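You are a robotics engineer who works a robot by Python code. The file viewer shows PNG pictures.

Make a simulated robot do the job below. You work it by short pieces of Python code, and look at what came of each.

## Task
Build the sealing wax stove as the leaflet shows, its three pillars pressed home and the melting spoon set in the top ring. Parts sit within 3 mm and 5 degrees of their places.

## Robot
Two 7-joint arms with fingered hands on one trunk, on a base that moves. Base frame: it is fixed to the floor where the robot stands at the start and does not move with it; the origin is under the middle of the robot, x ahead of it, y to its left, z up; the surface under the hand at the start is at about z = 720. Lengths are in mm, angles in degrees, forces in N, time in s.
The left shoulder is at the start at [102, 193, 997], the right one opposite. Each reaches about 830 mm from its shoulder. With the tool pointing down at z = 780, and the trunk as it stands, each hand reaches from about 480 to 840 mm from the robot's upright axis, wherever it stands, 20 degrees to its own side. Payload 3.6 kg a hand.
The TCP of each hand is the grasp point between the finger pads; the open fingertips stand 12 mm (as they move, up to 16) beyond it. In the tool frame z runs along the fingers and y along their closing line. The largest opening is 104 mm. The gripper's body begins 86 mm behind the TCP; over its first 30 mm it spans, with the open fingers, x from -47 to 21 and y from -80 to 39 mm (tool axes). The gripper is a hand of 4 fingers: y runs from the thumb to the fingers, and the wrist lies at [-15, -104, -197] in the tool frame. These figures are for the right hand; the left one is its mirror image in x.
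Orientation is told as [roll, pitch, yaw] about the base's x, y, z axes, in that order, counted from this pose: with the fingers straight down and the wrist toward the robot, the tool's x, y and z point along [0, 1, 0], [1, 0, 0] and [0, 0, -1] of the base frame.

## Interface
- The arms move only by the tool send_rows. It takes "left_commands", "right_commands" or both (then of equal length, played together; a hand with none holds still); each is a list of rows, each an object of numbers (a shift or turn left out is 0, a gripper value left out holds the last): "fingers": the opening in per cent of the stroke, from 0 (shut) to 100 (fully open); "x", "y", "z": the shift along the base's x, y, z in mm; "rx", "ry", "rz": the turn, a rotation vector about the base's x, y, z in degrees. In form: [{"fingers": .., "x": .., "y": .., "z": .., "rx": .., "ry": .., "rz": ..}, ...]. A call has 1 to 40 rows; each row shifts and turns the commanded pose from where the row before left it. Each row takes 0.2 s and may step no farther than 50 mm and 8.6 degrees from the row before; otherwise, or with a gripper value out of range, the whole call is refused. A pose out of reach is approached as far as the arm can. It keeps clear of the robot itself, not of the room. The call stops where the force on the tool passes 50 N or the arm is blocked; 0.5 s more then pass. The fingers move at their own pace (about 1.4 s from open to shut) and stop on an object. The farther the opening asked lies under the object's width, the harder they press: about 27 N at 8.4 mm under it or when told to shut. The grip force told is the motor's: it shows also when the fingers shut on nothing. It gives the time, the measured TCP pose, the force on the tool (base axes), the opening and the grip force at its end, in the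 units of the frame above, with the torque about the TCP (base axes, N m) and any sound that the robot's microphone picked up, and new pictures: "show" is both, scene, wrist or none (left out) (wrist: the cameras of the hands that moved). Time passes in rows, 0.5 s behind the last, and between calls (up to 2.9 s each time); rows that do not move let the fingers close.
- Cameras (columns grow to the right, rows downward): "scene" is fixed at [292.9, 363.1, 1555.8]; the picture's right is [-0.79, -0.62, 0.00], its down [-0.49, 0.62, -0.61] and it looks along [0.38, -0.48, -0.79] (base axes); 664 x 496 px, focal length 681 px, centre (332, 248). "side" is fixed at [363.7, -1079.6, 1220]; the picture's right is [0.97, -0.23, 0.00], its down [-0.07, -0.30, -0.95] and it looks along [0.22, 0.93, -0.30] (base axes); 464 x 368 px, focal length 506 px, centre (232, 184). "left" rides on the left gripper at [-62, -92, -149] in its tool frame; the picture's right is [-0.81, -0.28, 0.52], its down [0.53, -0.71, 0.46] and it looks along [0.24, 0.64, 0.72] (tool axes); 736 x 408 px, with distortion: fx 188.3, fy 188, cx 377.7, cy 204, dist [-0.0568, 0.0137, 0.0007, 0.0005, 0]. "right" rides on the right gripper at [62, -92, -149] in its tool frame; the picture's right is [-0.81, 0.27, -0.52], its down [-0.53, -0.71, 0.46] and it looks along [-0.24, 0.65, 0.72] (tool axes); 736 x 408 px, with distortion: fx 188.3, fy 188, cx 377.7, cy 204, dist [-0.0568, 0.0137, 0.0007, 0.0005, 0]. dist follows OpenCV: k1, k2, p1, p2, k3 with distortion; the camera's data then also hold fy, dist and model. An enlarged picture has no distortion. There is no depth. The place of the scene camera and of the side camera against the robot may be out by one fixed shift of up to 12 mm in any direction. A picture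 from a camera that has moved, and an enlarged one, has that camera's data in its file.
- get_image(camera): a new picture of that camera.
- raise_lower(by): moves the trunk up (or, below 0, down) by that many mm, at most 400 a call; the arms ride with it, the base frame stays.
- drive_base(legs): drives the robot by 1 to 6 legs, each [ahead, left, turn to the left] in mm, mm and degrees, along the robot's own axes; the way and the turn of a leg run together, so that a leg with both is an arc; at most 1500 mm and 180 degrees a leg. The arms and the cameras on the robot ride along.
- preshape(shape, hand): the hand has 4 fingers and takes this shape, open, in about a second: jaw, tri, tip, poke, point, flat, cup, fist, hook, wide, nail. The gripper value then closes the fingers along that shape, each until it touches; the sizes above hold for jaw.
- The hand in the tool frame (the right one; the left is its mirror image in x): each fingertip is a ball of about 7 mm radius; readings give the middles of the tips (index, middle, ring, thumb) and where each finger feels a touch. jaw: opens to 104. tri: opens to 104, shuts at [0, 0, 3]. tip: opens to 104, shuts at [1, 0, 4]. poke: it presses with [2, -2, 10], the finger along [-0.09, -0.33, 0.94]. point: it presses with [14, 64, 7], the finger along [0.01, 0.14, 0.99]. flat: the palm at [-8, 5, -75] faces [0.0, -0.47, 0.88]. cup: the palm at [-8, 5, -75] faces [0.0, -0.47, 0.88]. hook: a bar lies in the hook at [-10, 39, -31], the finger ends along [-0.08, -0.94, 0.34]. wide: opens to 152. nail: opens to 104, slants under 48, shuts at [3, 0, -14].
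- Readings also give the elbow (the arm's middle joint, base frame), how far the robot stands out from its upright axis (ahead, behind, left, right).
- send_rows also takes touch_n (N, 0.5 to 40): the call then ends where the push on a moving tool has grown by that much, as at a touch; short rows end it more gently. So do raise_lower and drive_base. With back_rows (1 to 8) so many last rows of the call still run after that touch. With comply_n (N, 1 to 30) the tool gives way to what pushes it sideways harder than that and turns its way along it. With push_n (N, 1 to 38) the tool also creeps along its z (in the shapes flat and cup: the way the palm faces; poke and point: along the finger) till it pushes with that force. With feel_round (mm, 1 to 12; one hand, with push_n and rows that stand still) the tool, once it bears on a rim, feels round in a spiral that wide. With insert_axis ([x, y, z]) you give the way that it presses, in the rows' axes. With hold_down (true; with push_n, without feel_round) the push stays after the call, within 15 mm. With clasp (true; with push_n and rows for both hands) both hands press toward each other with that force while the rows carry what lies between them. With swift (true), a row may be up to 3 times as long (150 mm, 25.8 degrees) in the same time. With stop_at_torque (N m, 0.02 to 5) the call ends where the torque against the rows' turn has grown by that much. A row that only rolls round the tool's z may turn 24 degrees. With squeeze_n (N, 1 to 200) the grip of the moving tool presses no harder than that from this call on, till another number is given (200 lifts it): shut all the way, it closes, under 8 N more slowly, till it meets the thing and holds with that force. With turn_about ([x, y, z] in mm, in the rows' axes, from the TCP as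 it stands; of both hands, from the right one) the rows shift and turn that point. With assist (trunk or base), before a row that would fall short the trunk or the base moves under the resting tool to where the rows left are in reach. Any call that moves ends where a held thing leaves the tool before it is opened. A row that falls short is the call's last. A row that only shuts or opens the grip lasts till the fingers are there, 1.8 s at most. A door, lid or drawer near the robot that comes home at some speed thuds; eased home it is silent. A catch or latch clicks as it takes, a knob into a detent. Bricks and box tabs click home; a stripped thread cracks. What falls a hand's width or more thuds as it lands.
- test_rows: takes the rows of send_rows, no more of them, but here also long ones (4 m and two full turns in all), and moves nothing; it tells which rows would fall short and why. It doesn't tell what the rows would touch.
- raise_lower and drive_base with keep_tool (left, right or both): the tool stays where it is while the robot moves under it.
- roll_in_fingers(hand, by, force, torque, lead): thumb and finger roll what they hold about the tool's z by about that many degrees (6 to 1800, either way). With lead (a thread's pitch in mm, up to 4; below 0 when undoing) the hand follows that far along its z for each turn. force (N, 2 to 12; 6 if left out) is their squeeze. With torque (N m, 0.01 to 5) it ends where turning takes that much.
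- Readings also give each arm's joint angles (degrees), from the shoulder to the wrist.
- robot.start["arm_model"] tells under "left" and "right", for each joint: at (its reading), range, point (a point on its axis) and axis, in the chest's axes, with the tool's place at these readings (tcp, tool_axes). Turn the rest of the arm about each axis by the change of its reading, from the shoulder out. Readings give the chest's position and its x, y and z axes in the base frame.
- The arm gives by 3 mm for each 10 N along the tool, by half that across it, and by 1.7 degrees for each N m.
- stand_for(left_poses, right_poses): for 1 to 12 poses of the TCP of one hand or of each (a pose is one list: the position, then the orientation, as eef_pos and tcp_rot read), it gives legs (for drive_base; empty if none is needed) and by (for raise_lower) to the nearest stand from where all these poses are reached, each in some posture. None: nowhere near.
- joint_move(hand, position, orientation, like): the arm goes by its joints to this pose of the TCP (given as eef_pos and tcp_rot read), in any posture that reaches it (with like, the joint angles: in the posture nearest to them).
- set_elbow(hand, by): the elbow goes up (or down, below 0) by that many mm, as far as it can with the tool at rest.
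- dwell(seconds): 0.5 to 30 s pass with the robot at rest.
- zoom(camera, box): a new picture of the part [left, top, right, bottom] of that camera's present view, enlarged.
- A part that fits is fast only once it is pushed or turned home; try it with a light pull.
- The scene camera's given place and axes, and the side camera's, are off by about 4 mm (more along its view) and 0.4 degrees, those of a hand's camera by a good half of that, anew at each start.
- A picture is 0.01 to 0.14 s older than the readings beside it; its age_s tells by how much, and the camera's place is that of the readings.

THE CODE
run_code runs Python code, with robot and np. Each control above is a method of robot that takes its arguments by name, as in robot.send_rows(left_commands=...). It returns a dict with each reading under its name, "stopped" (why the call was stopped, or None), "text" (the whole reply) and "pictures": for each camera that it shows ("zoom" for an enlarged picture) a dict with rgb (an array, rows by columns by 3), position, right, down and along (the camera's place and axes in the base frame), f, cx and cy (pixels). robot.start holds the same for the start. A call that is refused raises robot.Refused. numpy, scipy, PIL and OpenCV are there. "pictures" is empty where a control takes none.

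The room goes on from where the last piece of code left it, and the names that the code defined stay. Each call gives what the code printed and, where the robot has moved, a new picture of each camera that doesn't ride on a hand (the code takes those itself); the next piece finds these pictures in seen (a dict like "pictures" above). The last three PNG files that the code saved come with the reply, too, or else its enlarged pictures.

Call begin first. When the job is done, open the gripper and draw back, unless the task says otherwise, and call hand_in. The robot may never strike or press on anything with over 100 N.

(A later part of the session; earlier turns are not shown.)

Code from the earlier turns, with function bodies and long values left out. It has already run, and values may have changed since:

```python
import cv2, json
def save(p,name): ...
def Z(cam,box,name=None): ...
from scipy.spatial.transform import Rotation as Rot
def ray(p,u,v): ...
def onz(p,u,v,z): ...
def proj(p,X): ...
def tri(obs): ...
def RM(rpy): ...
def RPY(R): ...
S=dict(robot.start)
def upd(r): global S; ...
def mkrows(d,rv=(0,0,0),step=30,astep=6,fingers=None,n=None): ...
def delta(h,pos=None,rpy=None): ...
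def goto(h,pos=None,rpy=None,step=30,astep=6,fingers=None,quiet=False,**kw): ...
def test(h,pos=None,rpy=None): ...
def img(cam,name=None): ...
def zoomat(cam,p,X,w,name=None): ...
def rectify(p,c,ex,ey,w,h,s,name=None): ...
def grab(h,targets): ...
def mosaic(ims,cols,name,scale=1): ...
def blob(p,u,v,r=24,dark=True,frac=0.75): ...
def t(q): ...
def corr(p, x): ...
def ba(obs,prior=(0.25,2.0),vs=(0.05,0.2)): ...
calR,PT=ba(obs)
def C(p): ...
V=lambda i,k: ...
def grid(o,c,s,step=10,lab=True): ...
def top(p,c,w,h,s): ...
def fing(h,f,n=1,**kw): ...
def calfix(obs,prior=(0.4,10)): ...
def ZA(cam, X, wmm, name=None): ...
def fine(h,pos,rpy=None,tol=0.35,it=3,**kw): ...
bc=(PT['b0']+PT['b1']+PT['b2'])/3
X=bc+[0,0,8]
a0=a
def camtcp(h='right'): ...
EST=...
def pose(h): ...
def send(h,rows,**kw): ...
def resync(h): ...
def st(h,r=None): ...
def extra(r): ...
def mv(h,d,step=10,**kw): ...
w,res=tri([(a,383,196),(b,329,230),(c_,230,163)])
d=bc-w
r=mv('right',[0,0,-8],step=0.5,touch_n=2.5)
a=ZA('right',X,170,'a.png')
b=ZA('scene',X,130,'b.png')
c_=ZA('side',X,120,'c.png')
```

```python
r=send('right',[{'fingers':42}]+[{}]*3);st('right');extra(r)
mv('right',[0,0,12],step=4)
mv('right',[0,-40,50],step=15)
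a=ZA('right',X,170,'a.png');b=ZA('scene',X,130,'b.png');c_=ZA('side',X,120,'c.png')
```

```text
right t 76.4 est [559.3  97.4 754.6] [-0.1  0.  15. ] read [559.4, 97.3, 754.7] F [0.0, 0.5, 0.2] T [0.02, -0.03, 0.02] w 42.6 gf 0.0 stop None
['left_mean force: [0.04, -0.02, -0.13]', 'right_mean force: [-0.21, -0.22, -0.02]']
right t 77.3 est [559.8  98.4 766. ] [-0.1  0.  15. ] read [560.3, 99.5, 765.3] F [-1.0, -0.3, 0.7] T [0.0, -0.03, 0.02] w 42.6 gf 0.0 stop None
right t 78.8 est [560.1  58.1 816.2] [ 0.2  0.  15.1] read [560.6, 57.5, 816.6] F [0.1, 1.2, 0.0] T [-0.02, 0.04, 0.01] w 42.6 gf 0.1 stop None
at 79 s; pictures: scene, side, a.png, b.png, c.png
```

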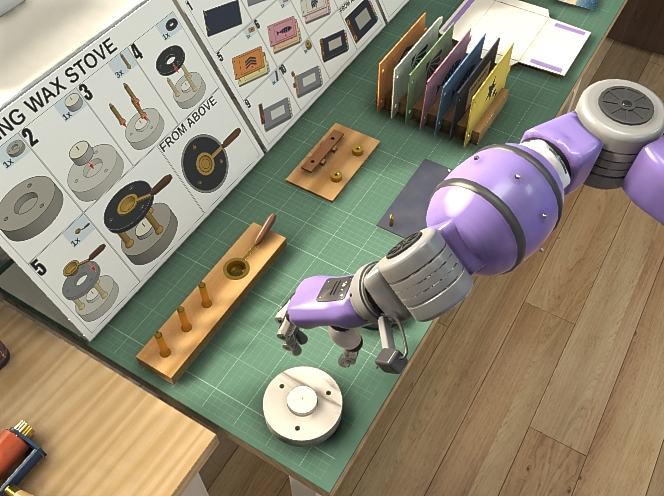

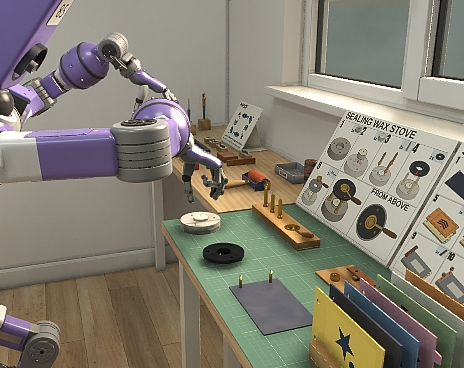

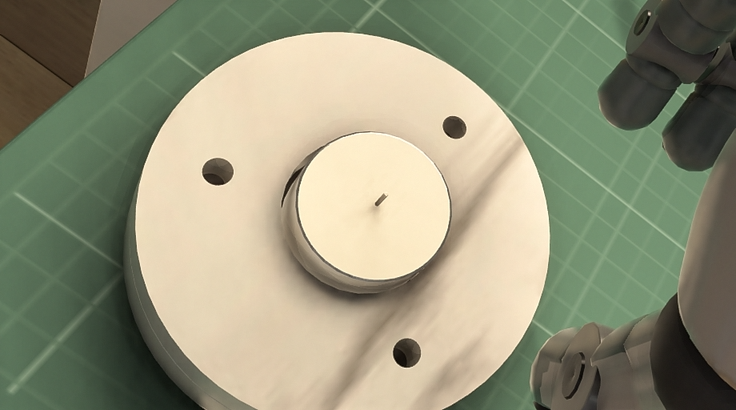

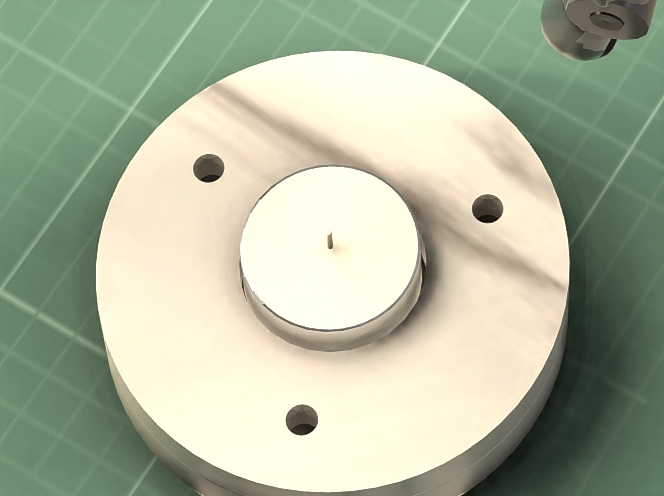

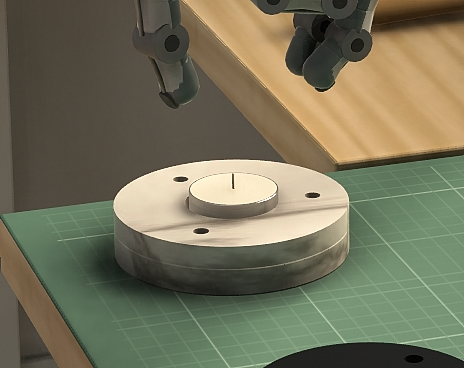

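```python
print('wick',tri([(a,377,204),(b,330,247),(c_,233,188)]))
print('holes',[onz(b,*blob(b,*q),742.1) for q in[(208,167),(302,419),(487,208)]])
# well depth from the early view
q=V(1,'base');far=onz(q,*t((1150,144)),742.1)
YAW=10
goto('right',[660,60,840],[0,0,YAW],fingers=28,step=20)
Pk=PT['p2']
goto('right',[Pk[0],Pk[1],830],[0,0,YAW],step=20)
goto('right',[Pk[0],Pk[1],808],[0,0,YAW],step=8)
print(S['right_fingertips'])
X=Pk-[0,0,10]
a=ZA('right',X,170,'a.png');b=ZA('scene',X,130,'b.png');c_=ZA('side',X,120,'c.png')
```

```text
wick (array([562.72,  97.14, 748.07]), [0.04, 0.02, 0.03])
holes [array([597.01,  97.29, 742.1 ]), array([544.85, 128.36, 742.1 ]), array([543.84,  67.69, 742.1 ])]
right t 80.4 est [660.4  59.6 840.1] [-0.  -0.1 10. ] read [661.3, 58.9, 840.4] F [0.2, 0.1, -0.2] T [-0.01, 0.02, 0.02] w 28.0 gf 0.0 stop None
right t 82.2 est [761.1  65.  829.5] [-0. -0. 10.] read [759.9, 64.0, 828.3] F [0.1, 0.4, 0.5] T [0.0, 0.01, 0.03] w 28.6 gf 0.0 stop None
right t 83.4 est [761.2  65.5 807.7] [-0.   0.   9.9] read [760.2, 65.7, 806.7] F [-0.7, 0.2, -0.4] T [0.01, -0.01, 0.0] w 28.6 gf 0.0 stop None
[[9.4, 21.8, 3.9], [-8.1, 21.0, 3.8], [-24.6, -7.5, -56.1], [0.6, -22.9, 2.7]]
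at 83 s; pictures: scene, side, a.png, b.png, c.png
```

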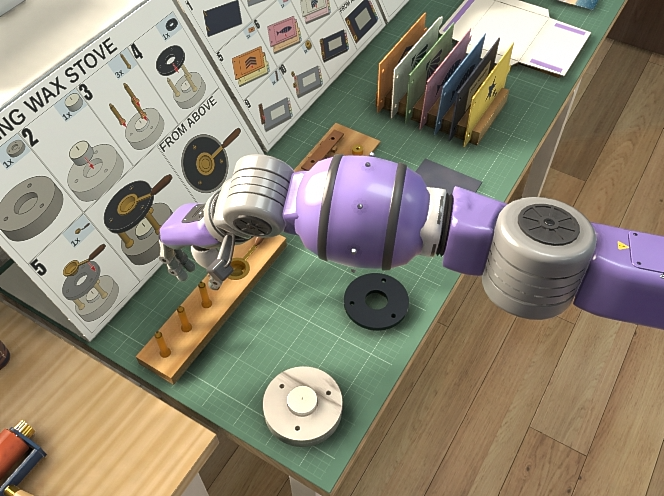

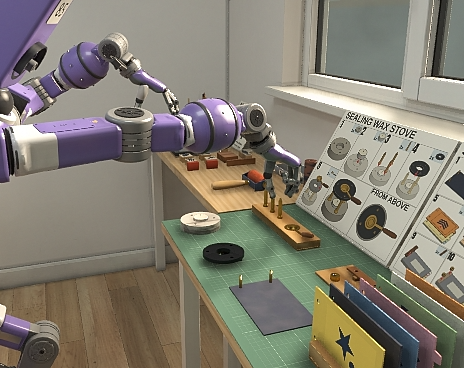

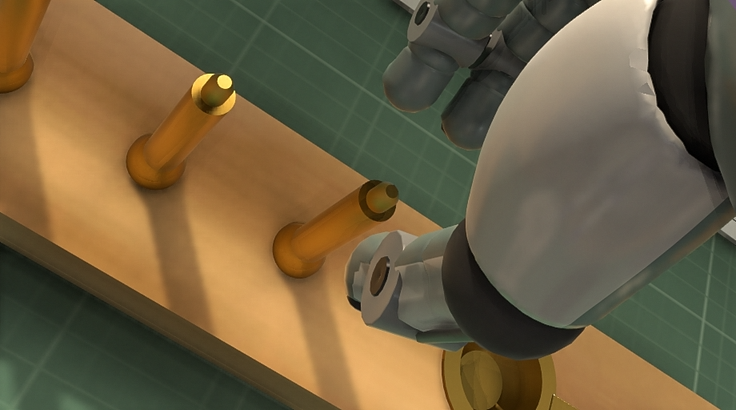

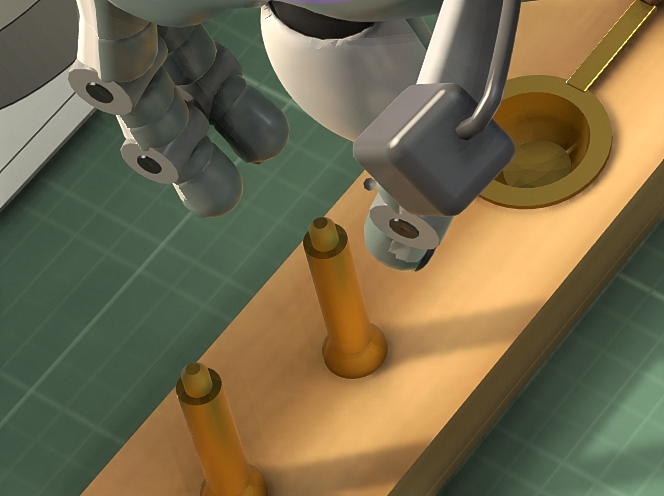

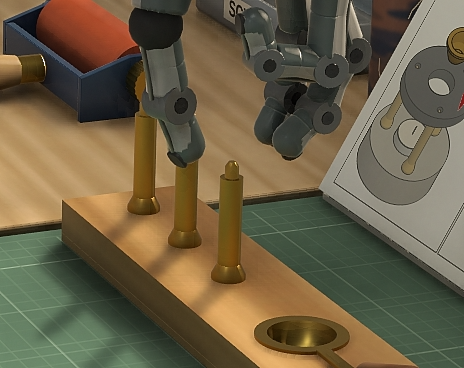

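```python
print('tip',tri([(a,391,190),(b,320,222),(c_,232,162)]),Pk)
print('index',tri([(a,414,83),(b,210,184)]),'middle',tri([(a,471,121),(b,257,129),(c_,293,141)]),'thumb',tri([(a,378,268),(b,398,237),(c_,185,147)]))
p_,R_=pose('right');print([p_+R_@np.array(f) for f in S['right_fingertips']])
# well depth check
q=V(1,'base');o,dv=ray(q,*t((1160,144)));
for zf in (731,732,733,734):
    ang=np.linspace(0,2*np.pi,200);uv=proj(q,np.c_[bc[0]+19.6*np.cos(ang),bc[1]+19.6*np.sin(ang),zf+0*ang]);print(zf,uv[np.argmin(uv[:,1])])
uv=proj(q,np.c_[bc[0]+19.6*np.cos(ang),bc[1]+19.6*np.sin(ang),742.1+0*ang]);print(uv[np.argmin(uv[:,1])])
save(cv2.resize(q['rgb'][120:260,320:480],None,fx=5,fy=5,interpolation=cv2.INTER_CUBIC),'a.png')
```

```text
tip (array([761.92,  65.54, 792.99]), [0.52, 0.73, 0.23]) [761.57  65.46 792.93]
index (array([788.23,  74.4 , 794.66]), [0.45, 0.45]) middle (array([785.92,  59.54, 801.96]), [1.27, 0.52, 0.79]) thumb (array([739.66,  61.84, 802.72]), [0.27, 0.65, 0.4])
[array([781.1 ,  78.54, 803.79]), array([783.33,  61.17, 803.9 ]), array([758.1 ,  40.02, 863.81]), array([738.59,  62.15, 805.  ])]
731 [394.08 145.22]
732 [394.55 144.26]
733 [395.02 143.3 ]
734 [395.5  142.33]
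[397.56 134.27]
at 83 s; pictures: a.png
```

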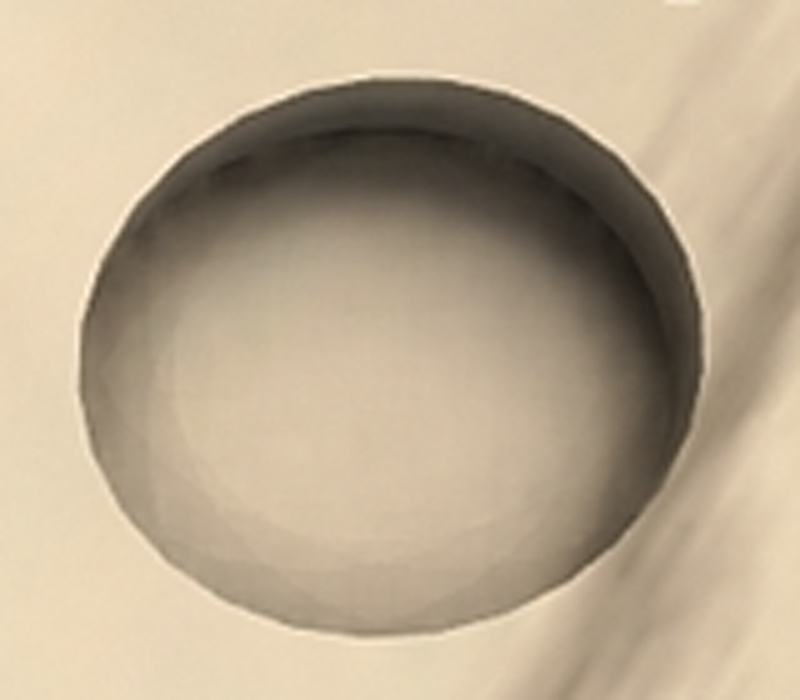

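```python
goto('right',[Pk[0],Pk[1],770],[0,0,YAW],step=4,touch_n=4)
resync_=None
r=send('right',[{'fingers':16}]+[{}]*2)
r=send('right',[{'fingers':0}]+[{}]*4,squeeze_n=14);st('right');extra(r);print(S['right_fingertips'])
X=Pk-[0,0,25]
a=ZA('right',X,170,'a.png');b=ZA('scene',X,130,'b.png');c_=ZA('side',X,120,'c.png')
```

```text
right t 84.2 est [760.5  65.7 800.2] [-0.1 -0.1  9.8] read [760.5, 65.7, 800.8] F [-0.3, 0.1, -0.1] T [0.02, -0.01, 0.01] w 28.6 gf 0.0 stop None
right t 87.4 est [760.5  65.7 800.2] [-0.1 -0.1  9.8] read [760.4, 65.8, 800.9] F [-0.4, -0.7, 0.0] T [0.0, -0.01, -0.02] w 0.0 gf 14.1 stop None
['left_mean force: [0.05, 0.0, -0.09]', 'right_mean force: [-0.06, -0.11, 0.11]']
[[7.7, 1.1, 2.9], [-8.6, 2.5, 2.6], [-24.8, -5.0, -63.8], [0.7, -0.1, 1.2]]
at 87 s; pictures: scene, side, a.png, b.png, c.png
```

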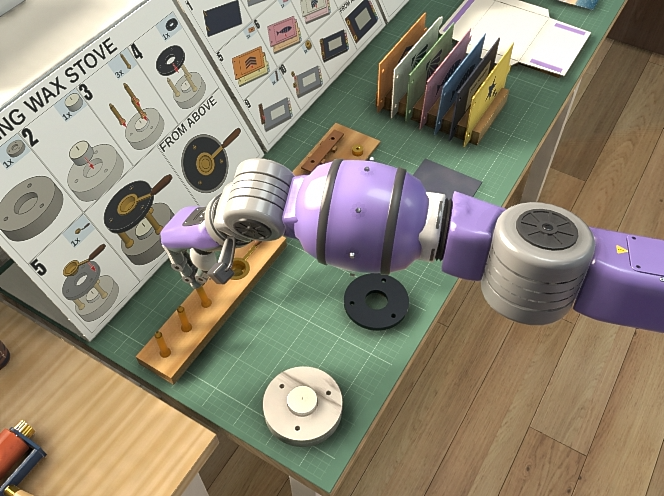

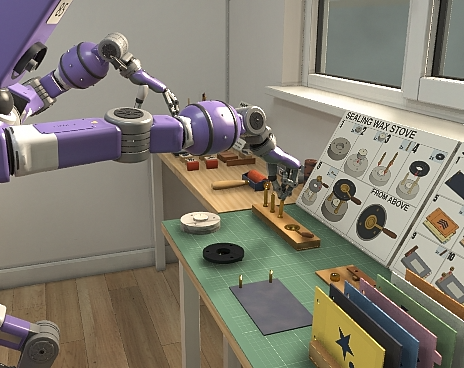

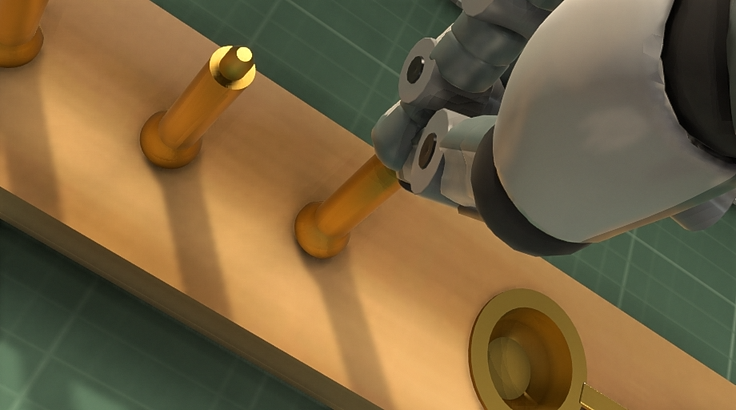

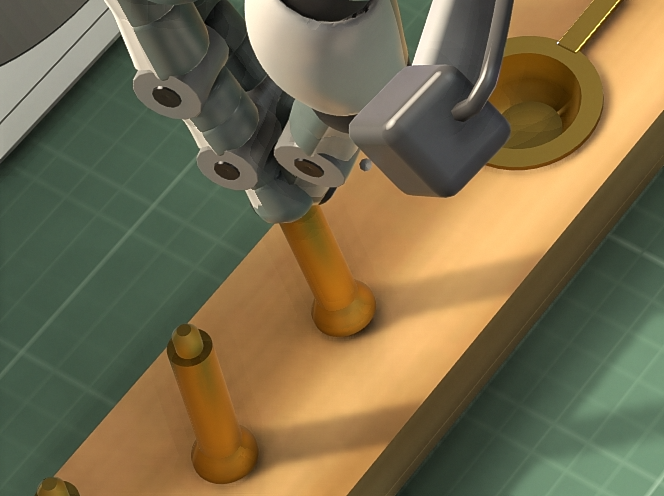

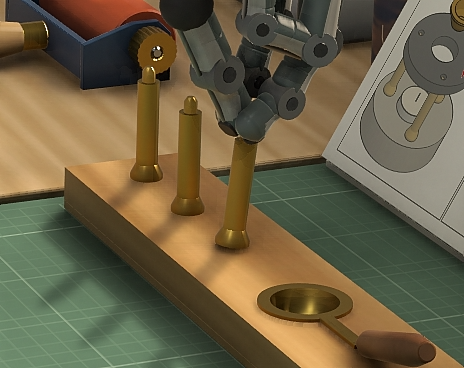

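```python
print(r['text'])
r=send('right',[{'fingers':28}]+[{}]*3);st('right')
test('right',[Pk[0],Pk[1],770],[0,0,YAW])
a=ZA('right',X,170,'a.png');b=ZA('scene',X,130,'b.png');c_=ZA('side',X,120,'c.png')
```

```text
time: 87.4
left_eef_pos: [480.2, 388.6, 951.3]
left_tcp_rot: [-0.1, 0.1, 0.1]
left_ft_force: [0.6, 0.6, 0.3]
left_mean force: [0.05, 0.0, -0.09]
left_ft_torque: [0.04, -0.03, -0.02]
left_grip_width: 103.9
left_gripper_force: 0.0
left_shape: jaw
left_fingertips: [[-6.1, 57.9, 2.4], [11.2, 58.8, 4.5], [28.3, 60.1, -0.4], [-0.1, -59.1, 2.7]]
left_joint angles: [95.7, 86.3, -27.6, 114.1, 84.1, -85.4, 25.8]
left_elbow: [143.3, 501.3, 1008.4]
right_eef_pos: [760.4, 65.8, 800.9]
right_tcp_rot: [-0.1, -0.1, 9.8]
right_ft_force: [-0.4, -0.7, 0.0]
right_mean force: [-0.06, -0.11, 0.11]
right_ft_torque: [0.0, -0.01, -0.02]
right_grip_width: 0.0
right_gripper_force: 14.1
right_shape: tri
right_fingertips: [[7.7, 1.1, 2.9], [-8.6, 2.5, 2.6], [-24.8, -5.0, -63.8], [0.7, -0.1, 1.2]]
right_joint angles: [126.5, -17.6, -80.1, 9.1, -112.7, 55.1, -159.5]
right_elbow: [390.1, -69.3, 1001.8]
right joints allow a turn about the tool's z of: [0.0, -10.0]
trunk travel left (down, up): [-230.0, 306.0]
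robot x, y, heading: [2.6, -0.0, -0.1]
stands out: [807.0, 294.0, 568.0, 260.0]
chest position: [84.3, 0.2, 1015.0]
chest axes: [[0.7901, 0.0, -0.613], [0.0, 1.0, 0.0], [0.613, 0.0, 0.7901]]
right t 89.2 est [760.5  65.7 800.2] [-0.1 -0.1  9.8] read [760.4, 65.8, 800.9] F [-0.6, -0.4, -1.0] T [-0.01, -0.02, -0.01] w 28.0 gf 0.1 stop None
every row is in reach
right fingertips at the last pose, as now bent (base frame): [[781.0, 78.0, 767.0], [785.0, 60.0, 767.0], [759.0, 39.0, 826.0], [740.0, 61.0, 768.0]]
at 89 s; pictures: scene, side, a.png, b.png, c.png
```

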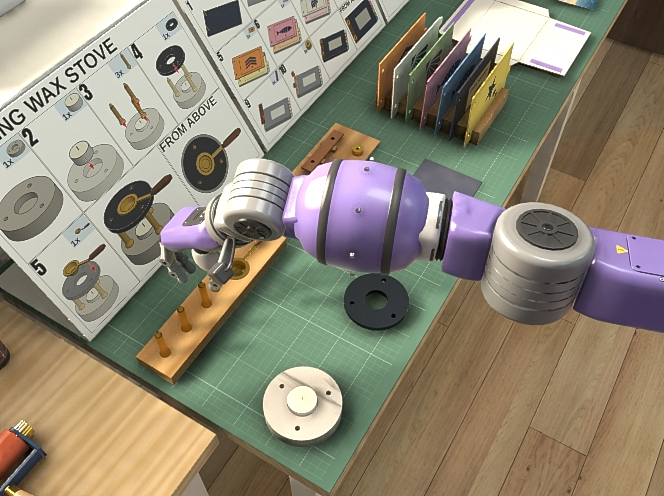

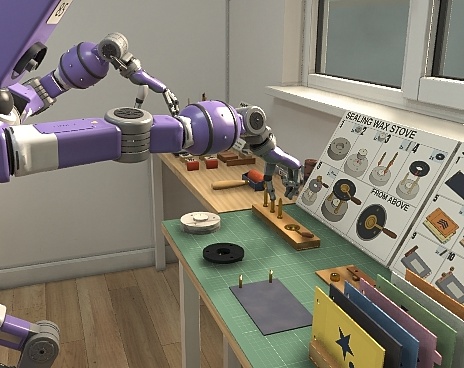

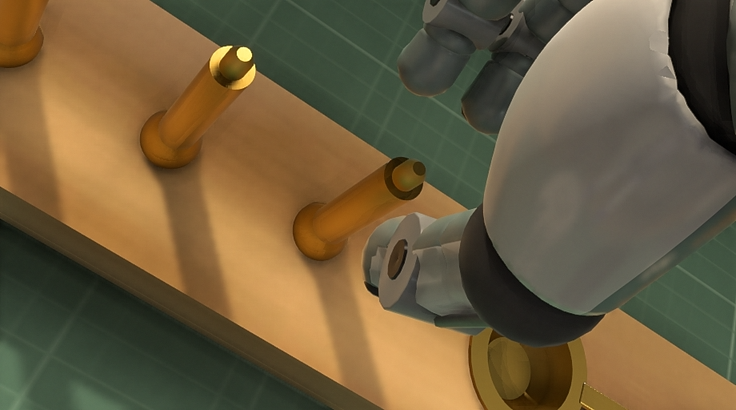

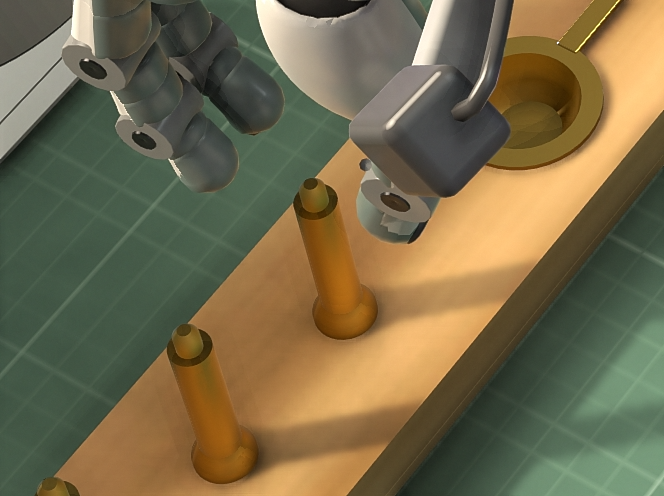

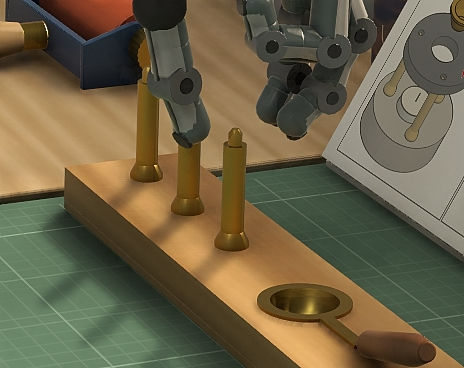

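```python
r=mv('right',[-10,-5,35],step=10);r=goto('right',[680,20,850],[0,0,YAW],step=20)
poses=[[*PT['p0'][:2],765,0,0,10],[PT['p0'][0]+25,PT['p0'][1]+10,765,0,0,10],[*PT['p0'][:2],830,0,0,10],[*PT['b2'][:2],765,0,0,10],[*PT['b2'][:2],840,0,0,10],[*PT['b1'][:2],840,0,0,10],[580,-88,740,0,0,25],[562,98,800,0,0,-25],[778,-78,755,0,0,7]]
poses=[[float(x) for x in q] for q in poses]
r=robot.stand_for(right_poses=poses);print(r['text'])
test('right',[*PT['p0'][:2],770],[0,0,10])
test('right',[*PT['p0'][:2],770],[0,0,25])
```

```text
right t 90.4 est [750.7  60.4 835.4] [-0.2 -0.2  9.9] read [750.8, 60.2, 835.6] F [-0.5, 0.3, -0.2] T [-0.02, 0.01, 0.0] w 28.3 gf 0.1 stop None
right t 91.9 est [679.7  20.2 850.1] [0.  0.  9.9] read [679.1, 20.5, 850.2] F [0.7, 0.0, -0.6] T [0.01, 0.01, -0.02] w 28.3 gf 0.1 stop None
legs: [[150.0, 75.0, 0.0]]
by: 0.0
right hand would fall short: row 4 (row 4: the arm is stretched; short by 43.0 mm and 0.0 degrees; no clear posture reaches the last pose from here; it does with the base 100.0 mm ahead and 0.0 to the left; with assist the robot looks for a place from which the rows are in reach)
right fingertips at the last pose, as now bent (base frame): [[770.0, 167.0, 767.0], [774.0, 150.0, 767.0], [749.0, 129.0, 826.0], [729.0, 151.0, 768.0]]
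right hand would fall short: row 4 (row 4: the arm is stretched; short by 40.0 mm and 4.0 degrees; no clear posture reaches the last pose from here; it does with the base 100.0 mm ahead and 0.0 to the left; it does with the tool turned by [13.0, -27.0, 0.0] degrees about the base axes; with assist the robot looks for a place from which the rows are in reach)
right fingertips at the last pose, as now bent (base frame): [[766.0, 172.0, 767.0], [775.0, 156.0, 767.0], [755.0, 129.0, 826.0], [731.0, 145.0, 768.0]]
at 92 s; pictures: scene, side
```

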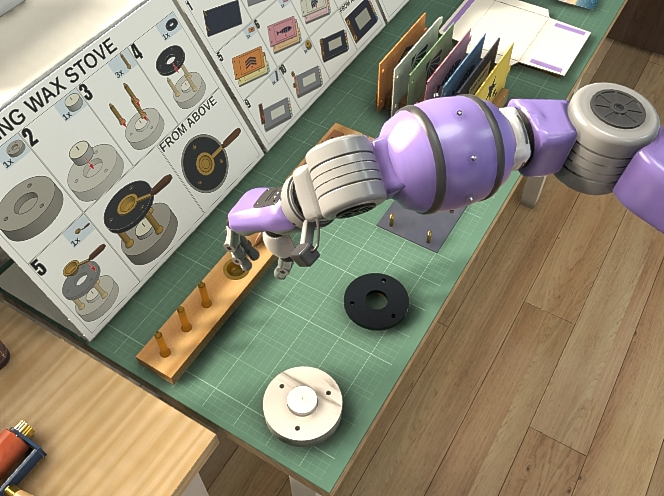

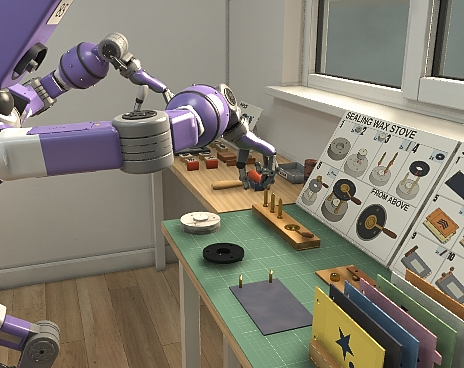

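```python
goto('right',[590,-90,880],[0,0,YAW],step=25)
r=upd(robot.drive_base(legs=[[70,120,0]]));print(r['text'])
upd(robot.dwell(seconds=1));resync('right');resync('left')
test('right',[*PT['p0'][:2],765],[0,0,10])
test('right',[*PT['b2'][:2],765],[0,0,10])
X=bc+[0,0,8]
a=ZA('right',X,200,'a.png');a2=ZA('right',PT['p1'],220,'b.png')
for k in('b0','b1','b2'):
    uv=proj(a,PT[k])[0];print(k,onz(a,*blob(a,*uv),742.1)-PT[k])
```

```text
right t 93.7 est [590.2 -89.7 880.4] [ 0.   0.1 10. ] read [590.5, -89.2, 881.1] F [0.6, 0.3, 0.4] T [-0.01, 0.01, 0.0] w 28.3 gf 0.1 stop None
time: 95.7
left_eef_pos: [546.4, 509.9, 951.3]
left_tcp_rot: [-0.1, 0.1, 0.2]
left_ft_force: [-0.3, 0.7, -0.4]
left_ft_torque: [0.01, -0.02, 0.01]
left_grip_width: 103.9
left_gripper_force: 0.1
left_shape: jaw
left_fingertips: [[-6.1, 57.9, 2.4], [11.2, 58.8, 4.5], [28.3, 60.1, -0.4], [-0.1, -59.1, 2.7]]
left_joint angles: [95.9, 86.2, -27.5, 114.0, 84.1, -85.7, 25.8]
left_elbow: [213.3, 620.0, 1006.5]
right_eef_pos: [659.1, 30.4, 881.7]
right_tcp_rot: [0.1, 0.0, 10.0]
right_ft_force: [-0.2, 0.2, 0.4]
right_ft_torque: [0.03, 0.0, 0.01]
right_grip_width: 28.3
right_gripper_force: 0.0
right_shape: tri
right_fingertips: [[8.6, 21.6, 3.8], [-8.9, 21.9, 3.7], [-25.0, -7.7, -54.7], [0.1, -22.1, 3.4]]
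right_joint angles: [135.3, 40.8, -85.2, 107.3, -112.9, 77.3, -121.1]
right_elbow: [423.7, -255.3, 1041.6]
trunk travel left (down, up): [-229.0, 307.0]
robot x, y, heading: [71.0, 117.8, -0.0]
stands out: [652.0, 294.0, 568.0, 438.0]
chest position: [153.6, 120.0, 1013.4]
chest axes: [[0.7893, 0.0009, -0.614], [-0.0013, 1.0, -0.0003], [0.614, 0.001, 0.7893]]
every row is in reach
right fingertips at the last pose, as now bent (base frame): [[769.0, 167.0, 761.0], [774.0, 149.0, 761.0], [748.0, 129.0, 820.0], [729.0, 151.0, 762.0]]
every row is in reach
right fingertips at the last pose, as now bent (base frame): [[563.0, 80.0, 760.0], [567.0, 63.0, 760.0], [542.0, 42.0, 819.0], [522.0, 64.0, 761.0]]
b0 [-0.68 -0.05  0.01]
b1 [-0.51 -0.1  -0.1 ]
b2 [-0.48  0.05  0.14]
at 97 s; pictures: scene, side, a.png, b.png
```

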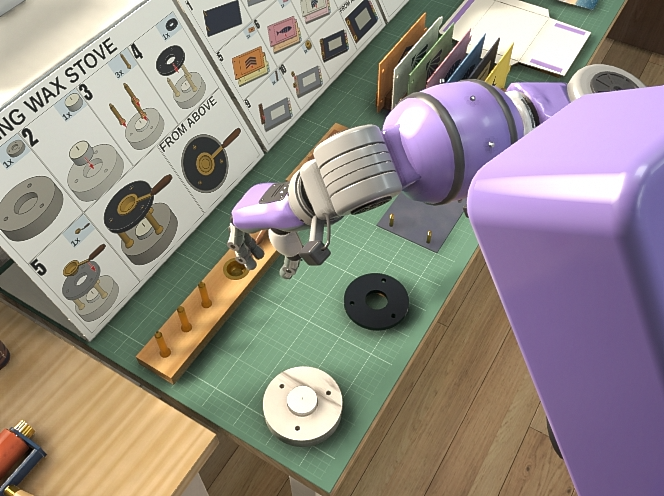

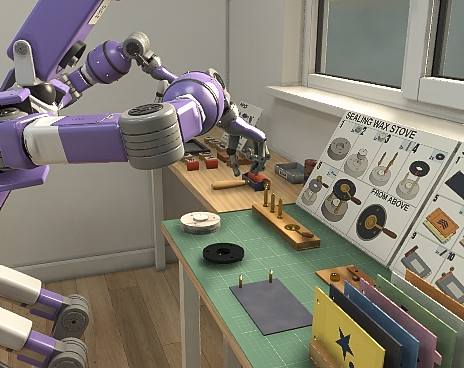

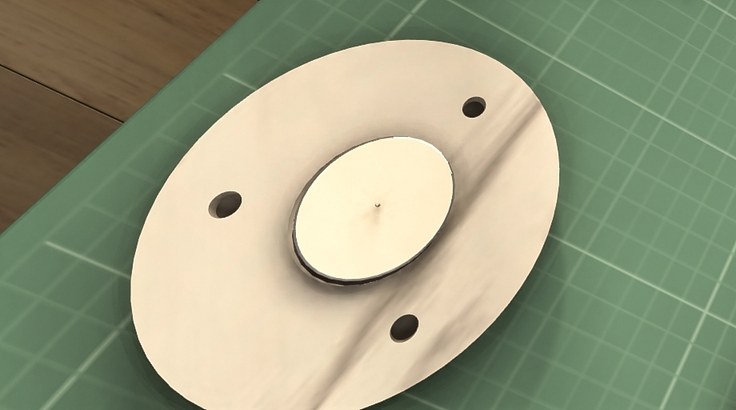

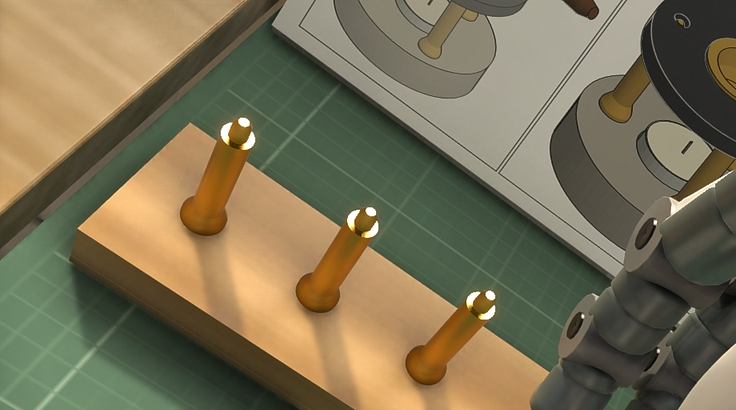

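```python
def arrive(h,pos,rpy=None,tol=2.0,**kw):
    r=goto(h,pos,rpy,**kw)
    e=np.linalg.norm(pose(h)[0]-np.array(pos))
    if e>tol or r['stopped']:
        print(r['text']);raise RuntimeError('did not arrive %.1f'%e)
    return r
def three(X,w=(170,130,120)):
    global a,b,c_
    a=ZA('right',X,w[0],'a.png');b=ZA('scene',X,w[1],'b.png');c_=ZA('side',X,w[2],'c.png')
def take_pillar(Pk,z=770):
    arrive('right',[Pk[0],Pk[1],835],[0,0,YAW],step=20,fingers=28)
    arrive('right',[Pk[0],Pk[1],812],[0,0,YAW],step=8)
    arrive('right',[Pk[0],Pk[1],790],[0,0,YAW],step=4,touch_n=4)
    arrive('right',[Pk[0],Pk[1],z],[0,0,YAW],step=4,touch_n=4)
    send('right',[{'fingers':16}]+[{}]*2)
    r=send('right',[{'fingers':0}]+[{}]*4,squeeze_n=14);st('right');extra(r);print(S['right_fingertips'])
Pk=PT['p2']
take_pillar(Pk)
three(Pk-[0,0,25])
```

```text
right t 98.3 est [762.1  65.3 834.6] [ 0.1  0.2 10. ] read [762.5, 65.1, 834.3] F [-0.2, 0.1, 0.4] T [0.02, -0.01, -0.01] w 28.3 gf 0.0 stop None
right t 99.2 est [761.4  65.2 812.2] [ 0.  0. 10.] read [761.2, 64.6, 812.6] F [-0.2, 0.2, 0.1] T [-0.02, -0.01, 0.02] w 28.3 gf 0.2 stop None
right t 100.9 est [761.7  65.6 789.9] [ 0.  0. 10.] read [762.1, 65.8, 789.8] F [-0.4, -0.4, 0.1] T [-0.02, -0.04, 0.0] w 28.3 gf 0.0 stop None
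right t 102.4 est [761.4  65.7 770. ] [ 0.  0. 10.] read [760.8, 66.7, 770.1] F [0.2, -0.2, 0.5] T [-0.01, 0.03, 0.0] w 28.3 gf 0.1 stop None
right t 105.3 est [761.4  65.7 770. ] [ 0.  0. 10.] read [760.7, 66.6, 770.1] F [-0.5, -0.2, -0.2] T [-0.01, -0.02, 0.0] w 0.0 gf 10.1 stop None
['left_mean force: [0.04, 0.08, -0.04]', 'right_mean force: [-0.18, -0.09, 0.19]', 'right_touch: [[3.9, 1.7, 3.1], [-5.1, 6.6, 3.8], -, [0.8, -1.8, 2.2]]']
[[8.5, 3.6, 3.0], [-9.2, 8.1, 3.5], [-25.2, -7.1, -63.1], [0.9, -7.0, 1.9]]
at 105 s; pictures: scene, side, a.png, b.png, c.png
```

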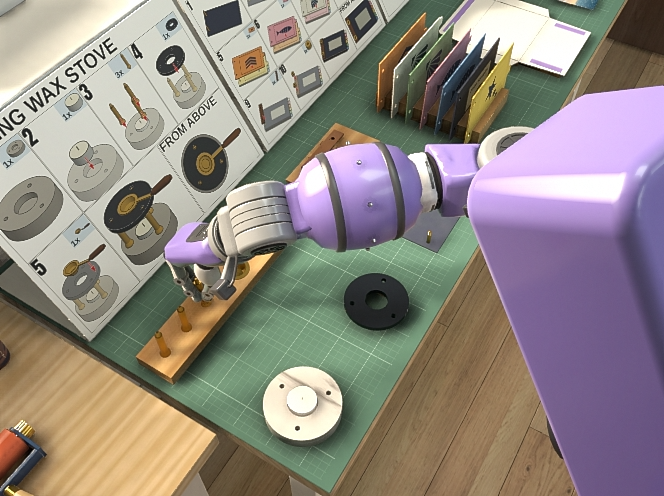

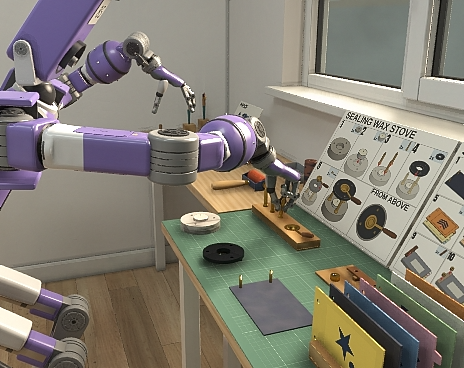

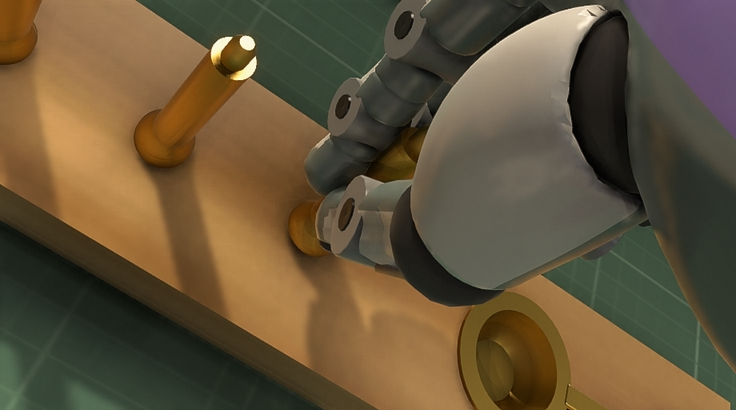

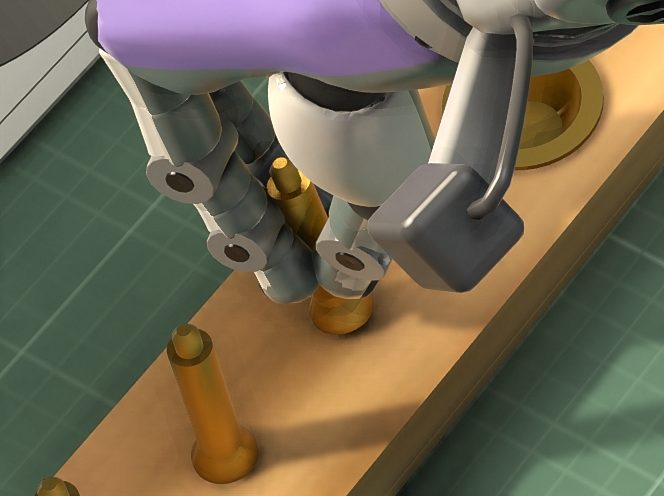

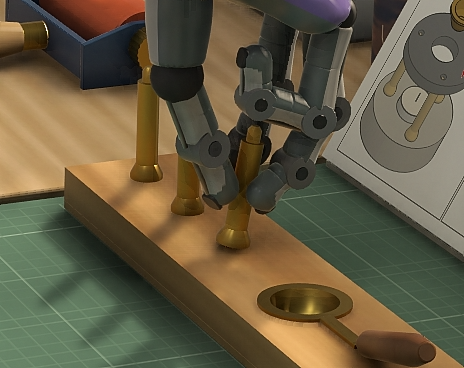

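```python
print('top',tri([(b,280,162),(c_,255,127)]))
send('right',[{'fingers':22}]+[{}]*3)
p_,R_=pose('right');mv('right',R_@np.array([0.3,-3.0,0]))
send('right',[{'fingers':15}]+[{}]*2)
r=send('right',[{'fingers':0}]+[{}]*4,squeeze_n=7);st('right');extra(r);print(S['right_fingertips'])
three(Pk-[0,0,25])
```

```text
top (array([771.35,  66.08, 793.35]), [0.65, 0.65])
right t 107.4 est [758.6  65.6 770. ] [ 0.  0. 10.] read [759.4, 66.2, 770.0] F [0.5, -0.1, 0.7] T [0.01, 0.01, 0.03] w 23.6 gf 0.0 stop None
right t 110.7 est [758.8  65.7 770. ] [ 0.  0. 10.] read [759.7, 66.0, 770.0] F [0.7, 0.0, 0.0] T [-0.01, 0.0, -0.01] w 1.1 gf 5.0 stop None
['left_mean force: [-0.23, 0.1, -0.17]', 'right_mean force: [-0.09, -0.07, 0.3]', 'right_touch: [[2.8, 3.7, 4.3], [-5.8, 5.3, 4.0], -, [-0.8, -2.8, 2.8]]']
[[7.5, 5.0, 4.1], [-8.4, 9.0, 4.5], [-24.6, -7.2, -62.6], [-0.3, -8.7, 2.7]]
at 111 s; pictures: scene, side, a.png, b.png, c.png
```

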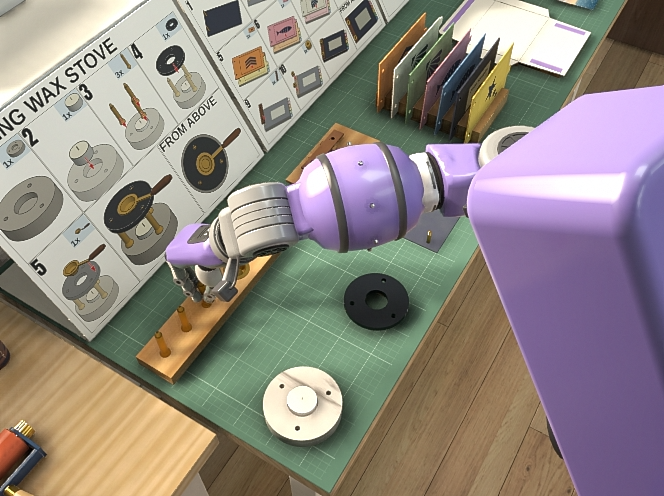

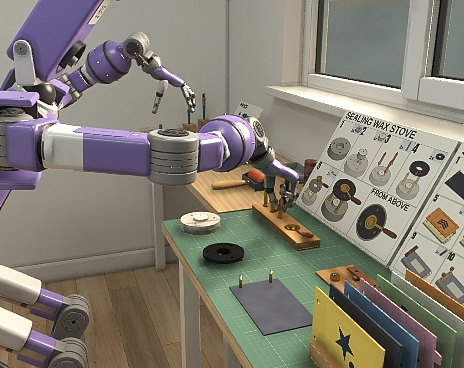

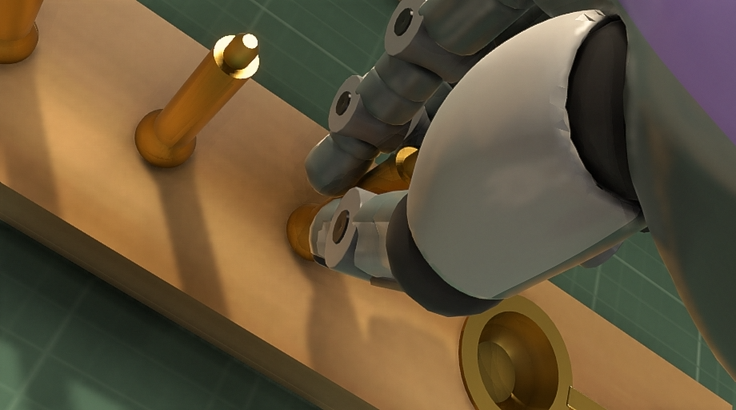

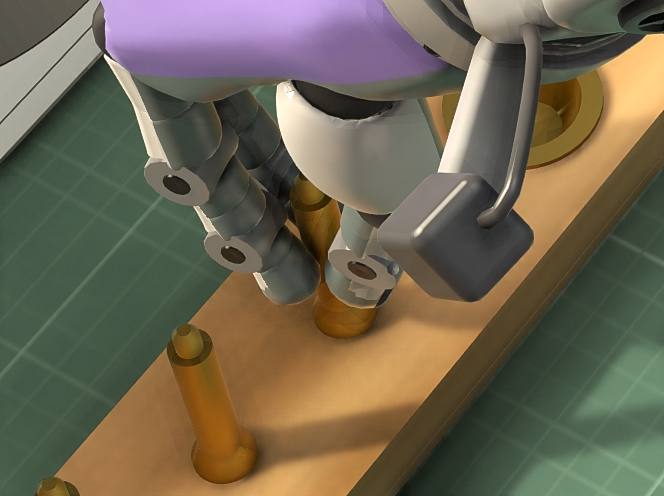

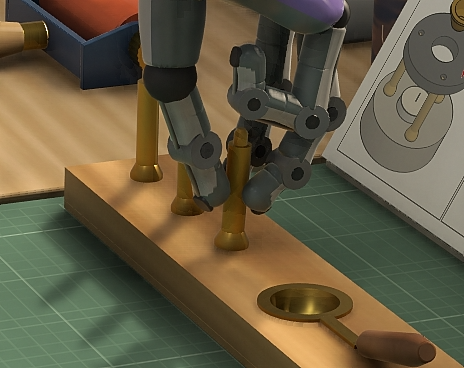

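```python
r=mv('right',[0,0,14],step=2);extra(r)
r=mv('right',[0,0,16],step=4);extra(r)
three(Pk-[0,0,10])
```

```text
right t 112.5 est [758.7  65.8 783.8] [ 0.  0. 10.] read [758.5, 66.1, 782.9] F [-0.5, -0.2, -0.2] T [-0.01, 0.0, 0.0] w 0.9 gf 5.2 stop None
['right_touch: [[2.6, 4.0, 2.5], [-6.3, 5.5, 3.9], -, [-1.2, -2.6, 3.0]]']
right t 113.6 est [758.6  66.  799.8] [ 0.  0. 10.] read [758.1, 67.3, 799.8] F [-0.3, -0.5, -0.9] T [-0.02, 0.01, -0.02] w 0.0 gf 4.5 stop None
['right_touch: [[3.1, 4.0, 3.8], [-6.0, 5.0, 4.5], -, [-0.4, -2.7, 2.8]]']
at 114 s; pictures: scene, side, a.png, b.png, c.png
```

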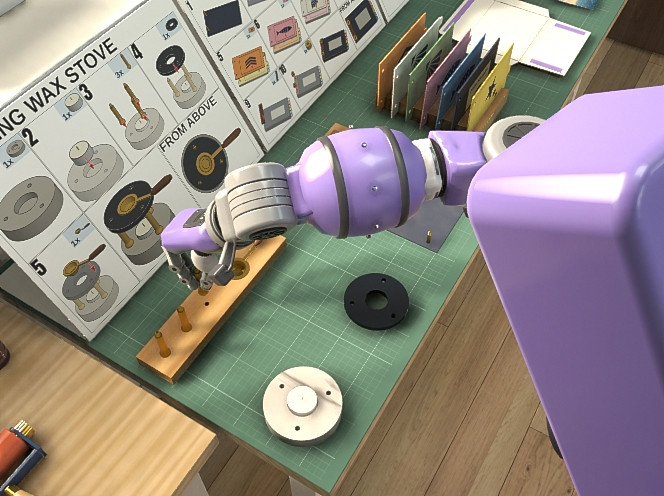

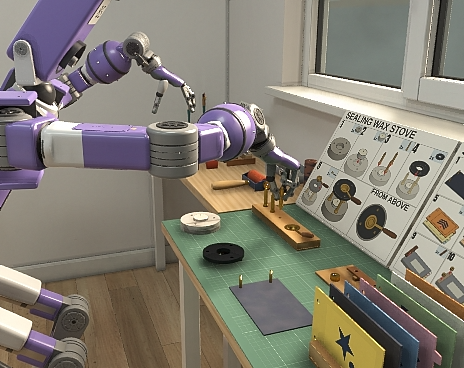

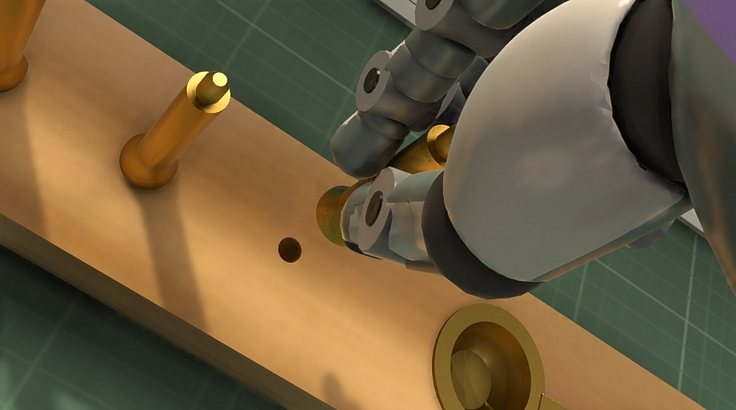

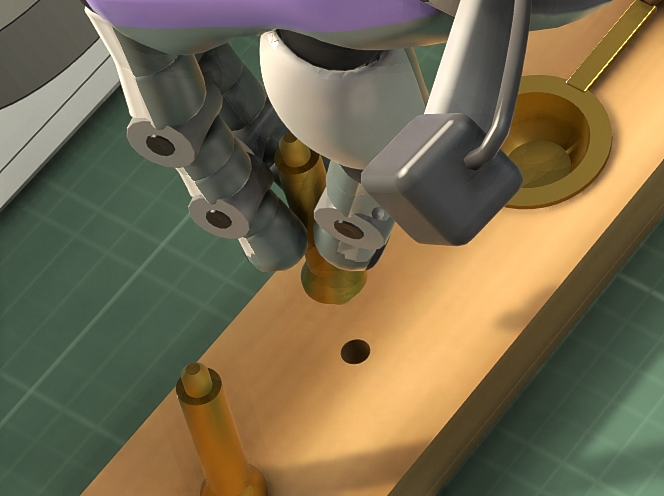

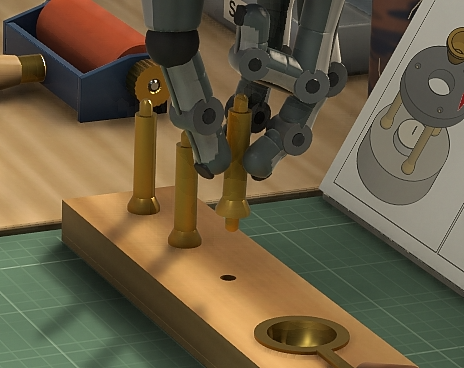

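```python
mv('right',[0,0,25],step=8)
Hk=PT['b1'];p_,R_=pose('right');off=R_@np.array([-0.5,2.8,0])
arrive('right',[Hk[0]-off[0],Hk[1]-off[1],825],[0,0,YAW],step=15)
arrive('right',[Hk[0]-off[0],Hk[1]-off[1],786],[0,0,YAW],step=6)
for pos,rpy in [([570,330,810],[0,-50,0]),([570,330,810],[0,-45,-20]),([560,300,800],[0,-40,-30])]:
    print(pos,rpy,np.array(pos)+RM(rpy)@np.array([-62,-92,-149]));test('left',pos,rpy)
three(Hk+[0,0,20],(170,130,110))
```

```text
right t 114.8 est [758.6  66.  824.8] [ 0.  0. 10.] read [758.5, 66.4, 824.9] F [-0.7, 0.6, 0.2] T [-0.02, 0.02, -0.06] w 0.0 gf 4.4 stop None
right t 118.4 est [542.2 128.2 824.6] [ 0.1 -0.1 10. ] read [542.3, 128.4, 823.7] F [-0.3, -0.2, -0.5] T [0.02, -0.01, -0.02] w 0.0 gf 5.0 stop None
right t 120.4 est [542.1 128.1 786.1] [ 0.  0. 10.] read [542.1, 127.9, 786.5] F [0.3, 0.3, 0.1] T [0.0, -0.03, 0.0] w 1.4 gf 4.7 stop None
[570, 330, 810] [0, -50, 0] [396.72 268.   835.3 ]
left hand would fall short: row 4, 5, 6, 7 (row 4: joint 4 at its end (1 is at the shoulder); short by 12.0 mm and 3.0 degrees; the last pose is in reach with the trunk moved by 50.0 mm; with assist the robot looks for a place from which the rows are in reach)
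left fingertips at the last pose, as now bent (base frame): [[611.0, 323.0, 852.0], [612.0, 340.0, 852.0], [610.0, 357.0, 856.0], [535.0, 329.0, 763.0]]
[570, 330, 810] [0, -45, -20] [388.66 330.02 850.31]
every row is in reach
left fingertips at the last pose, as now bent (base frame): [[610.0, 309.0, 849.0], [617.0, 324.0, 849.0], [621.0, 341.0, 852.0], [534.0, 343.0, 766.0]]
[560, 300, 800] [0, -40, -30] [385.02 329.43 855.  ]
every row is in reach
left fingertips at the last pose, as now bent (base frame): [[598.0, 271.0, 835.0], [608.0, 285.0, 835.0], [615.0, 300.0, 839.0], [523.0, 321.0, 760.0]]
at 120 s; pictures: scene, side, a.png, b.png, c.png
```

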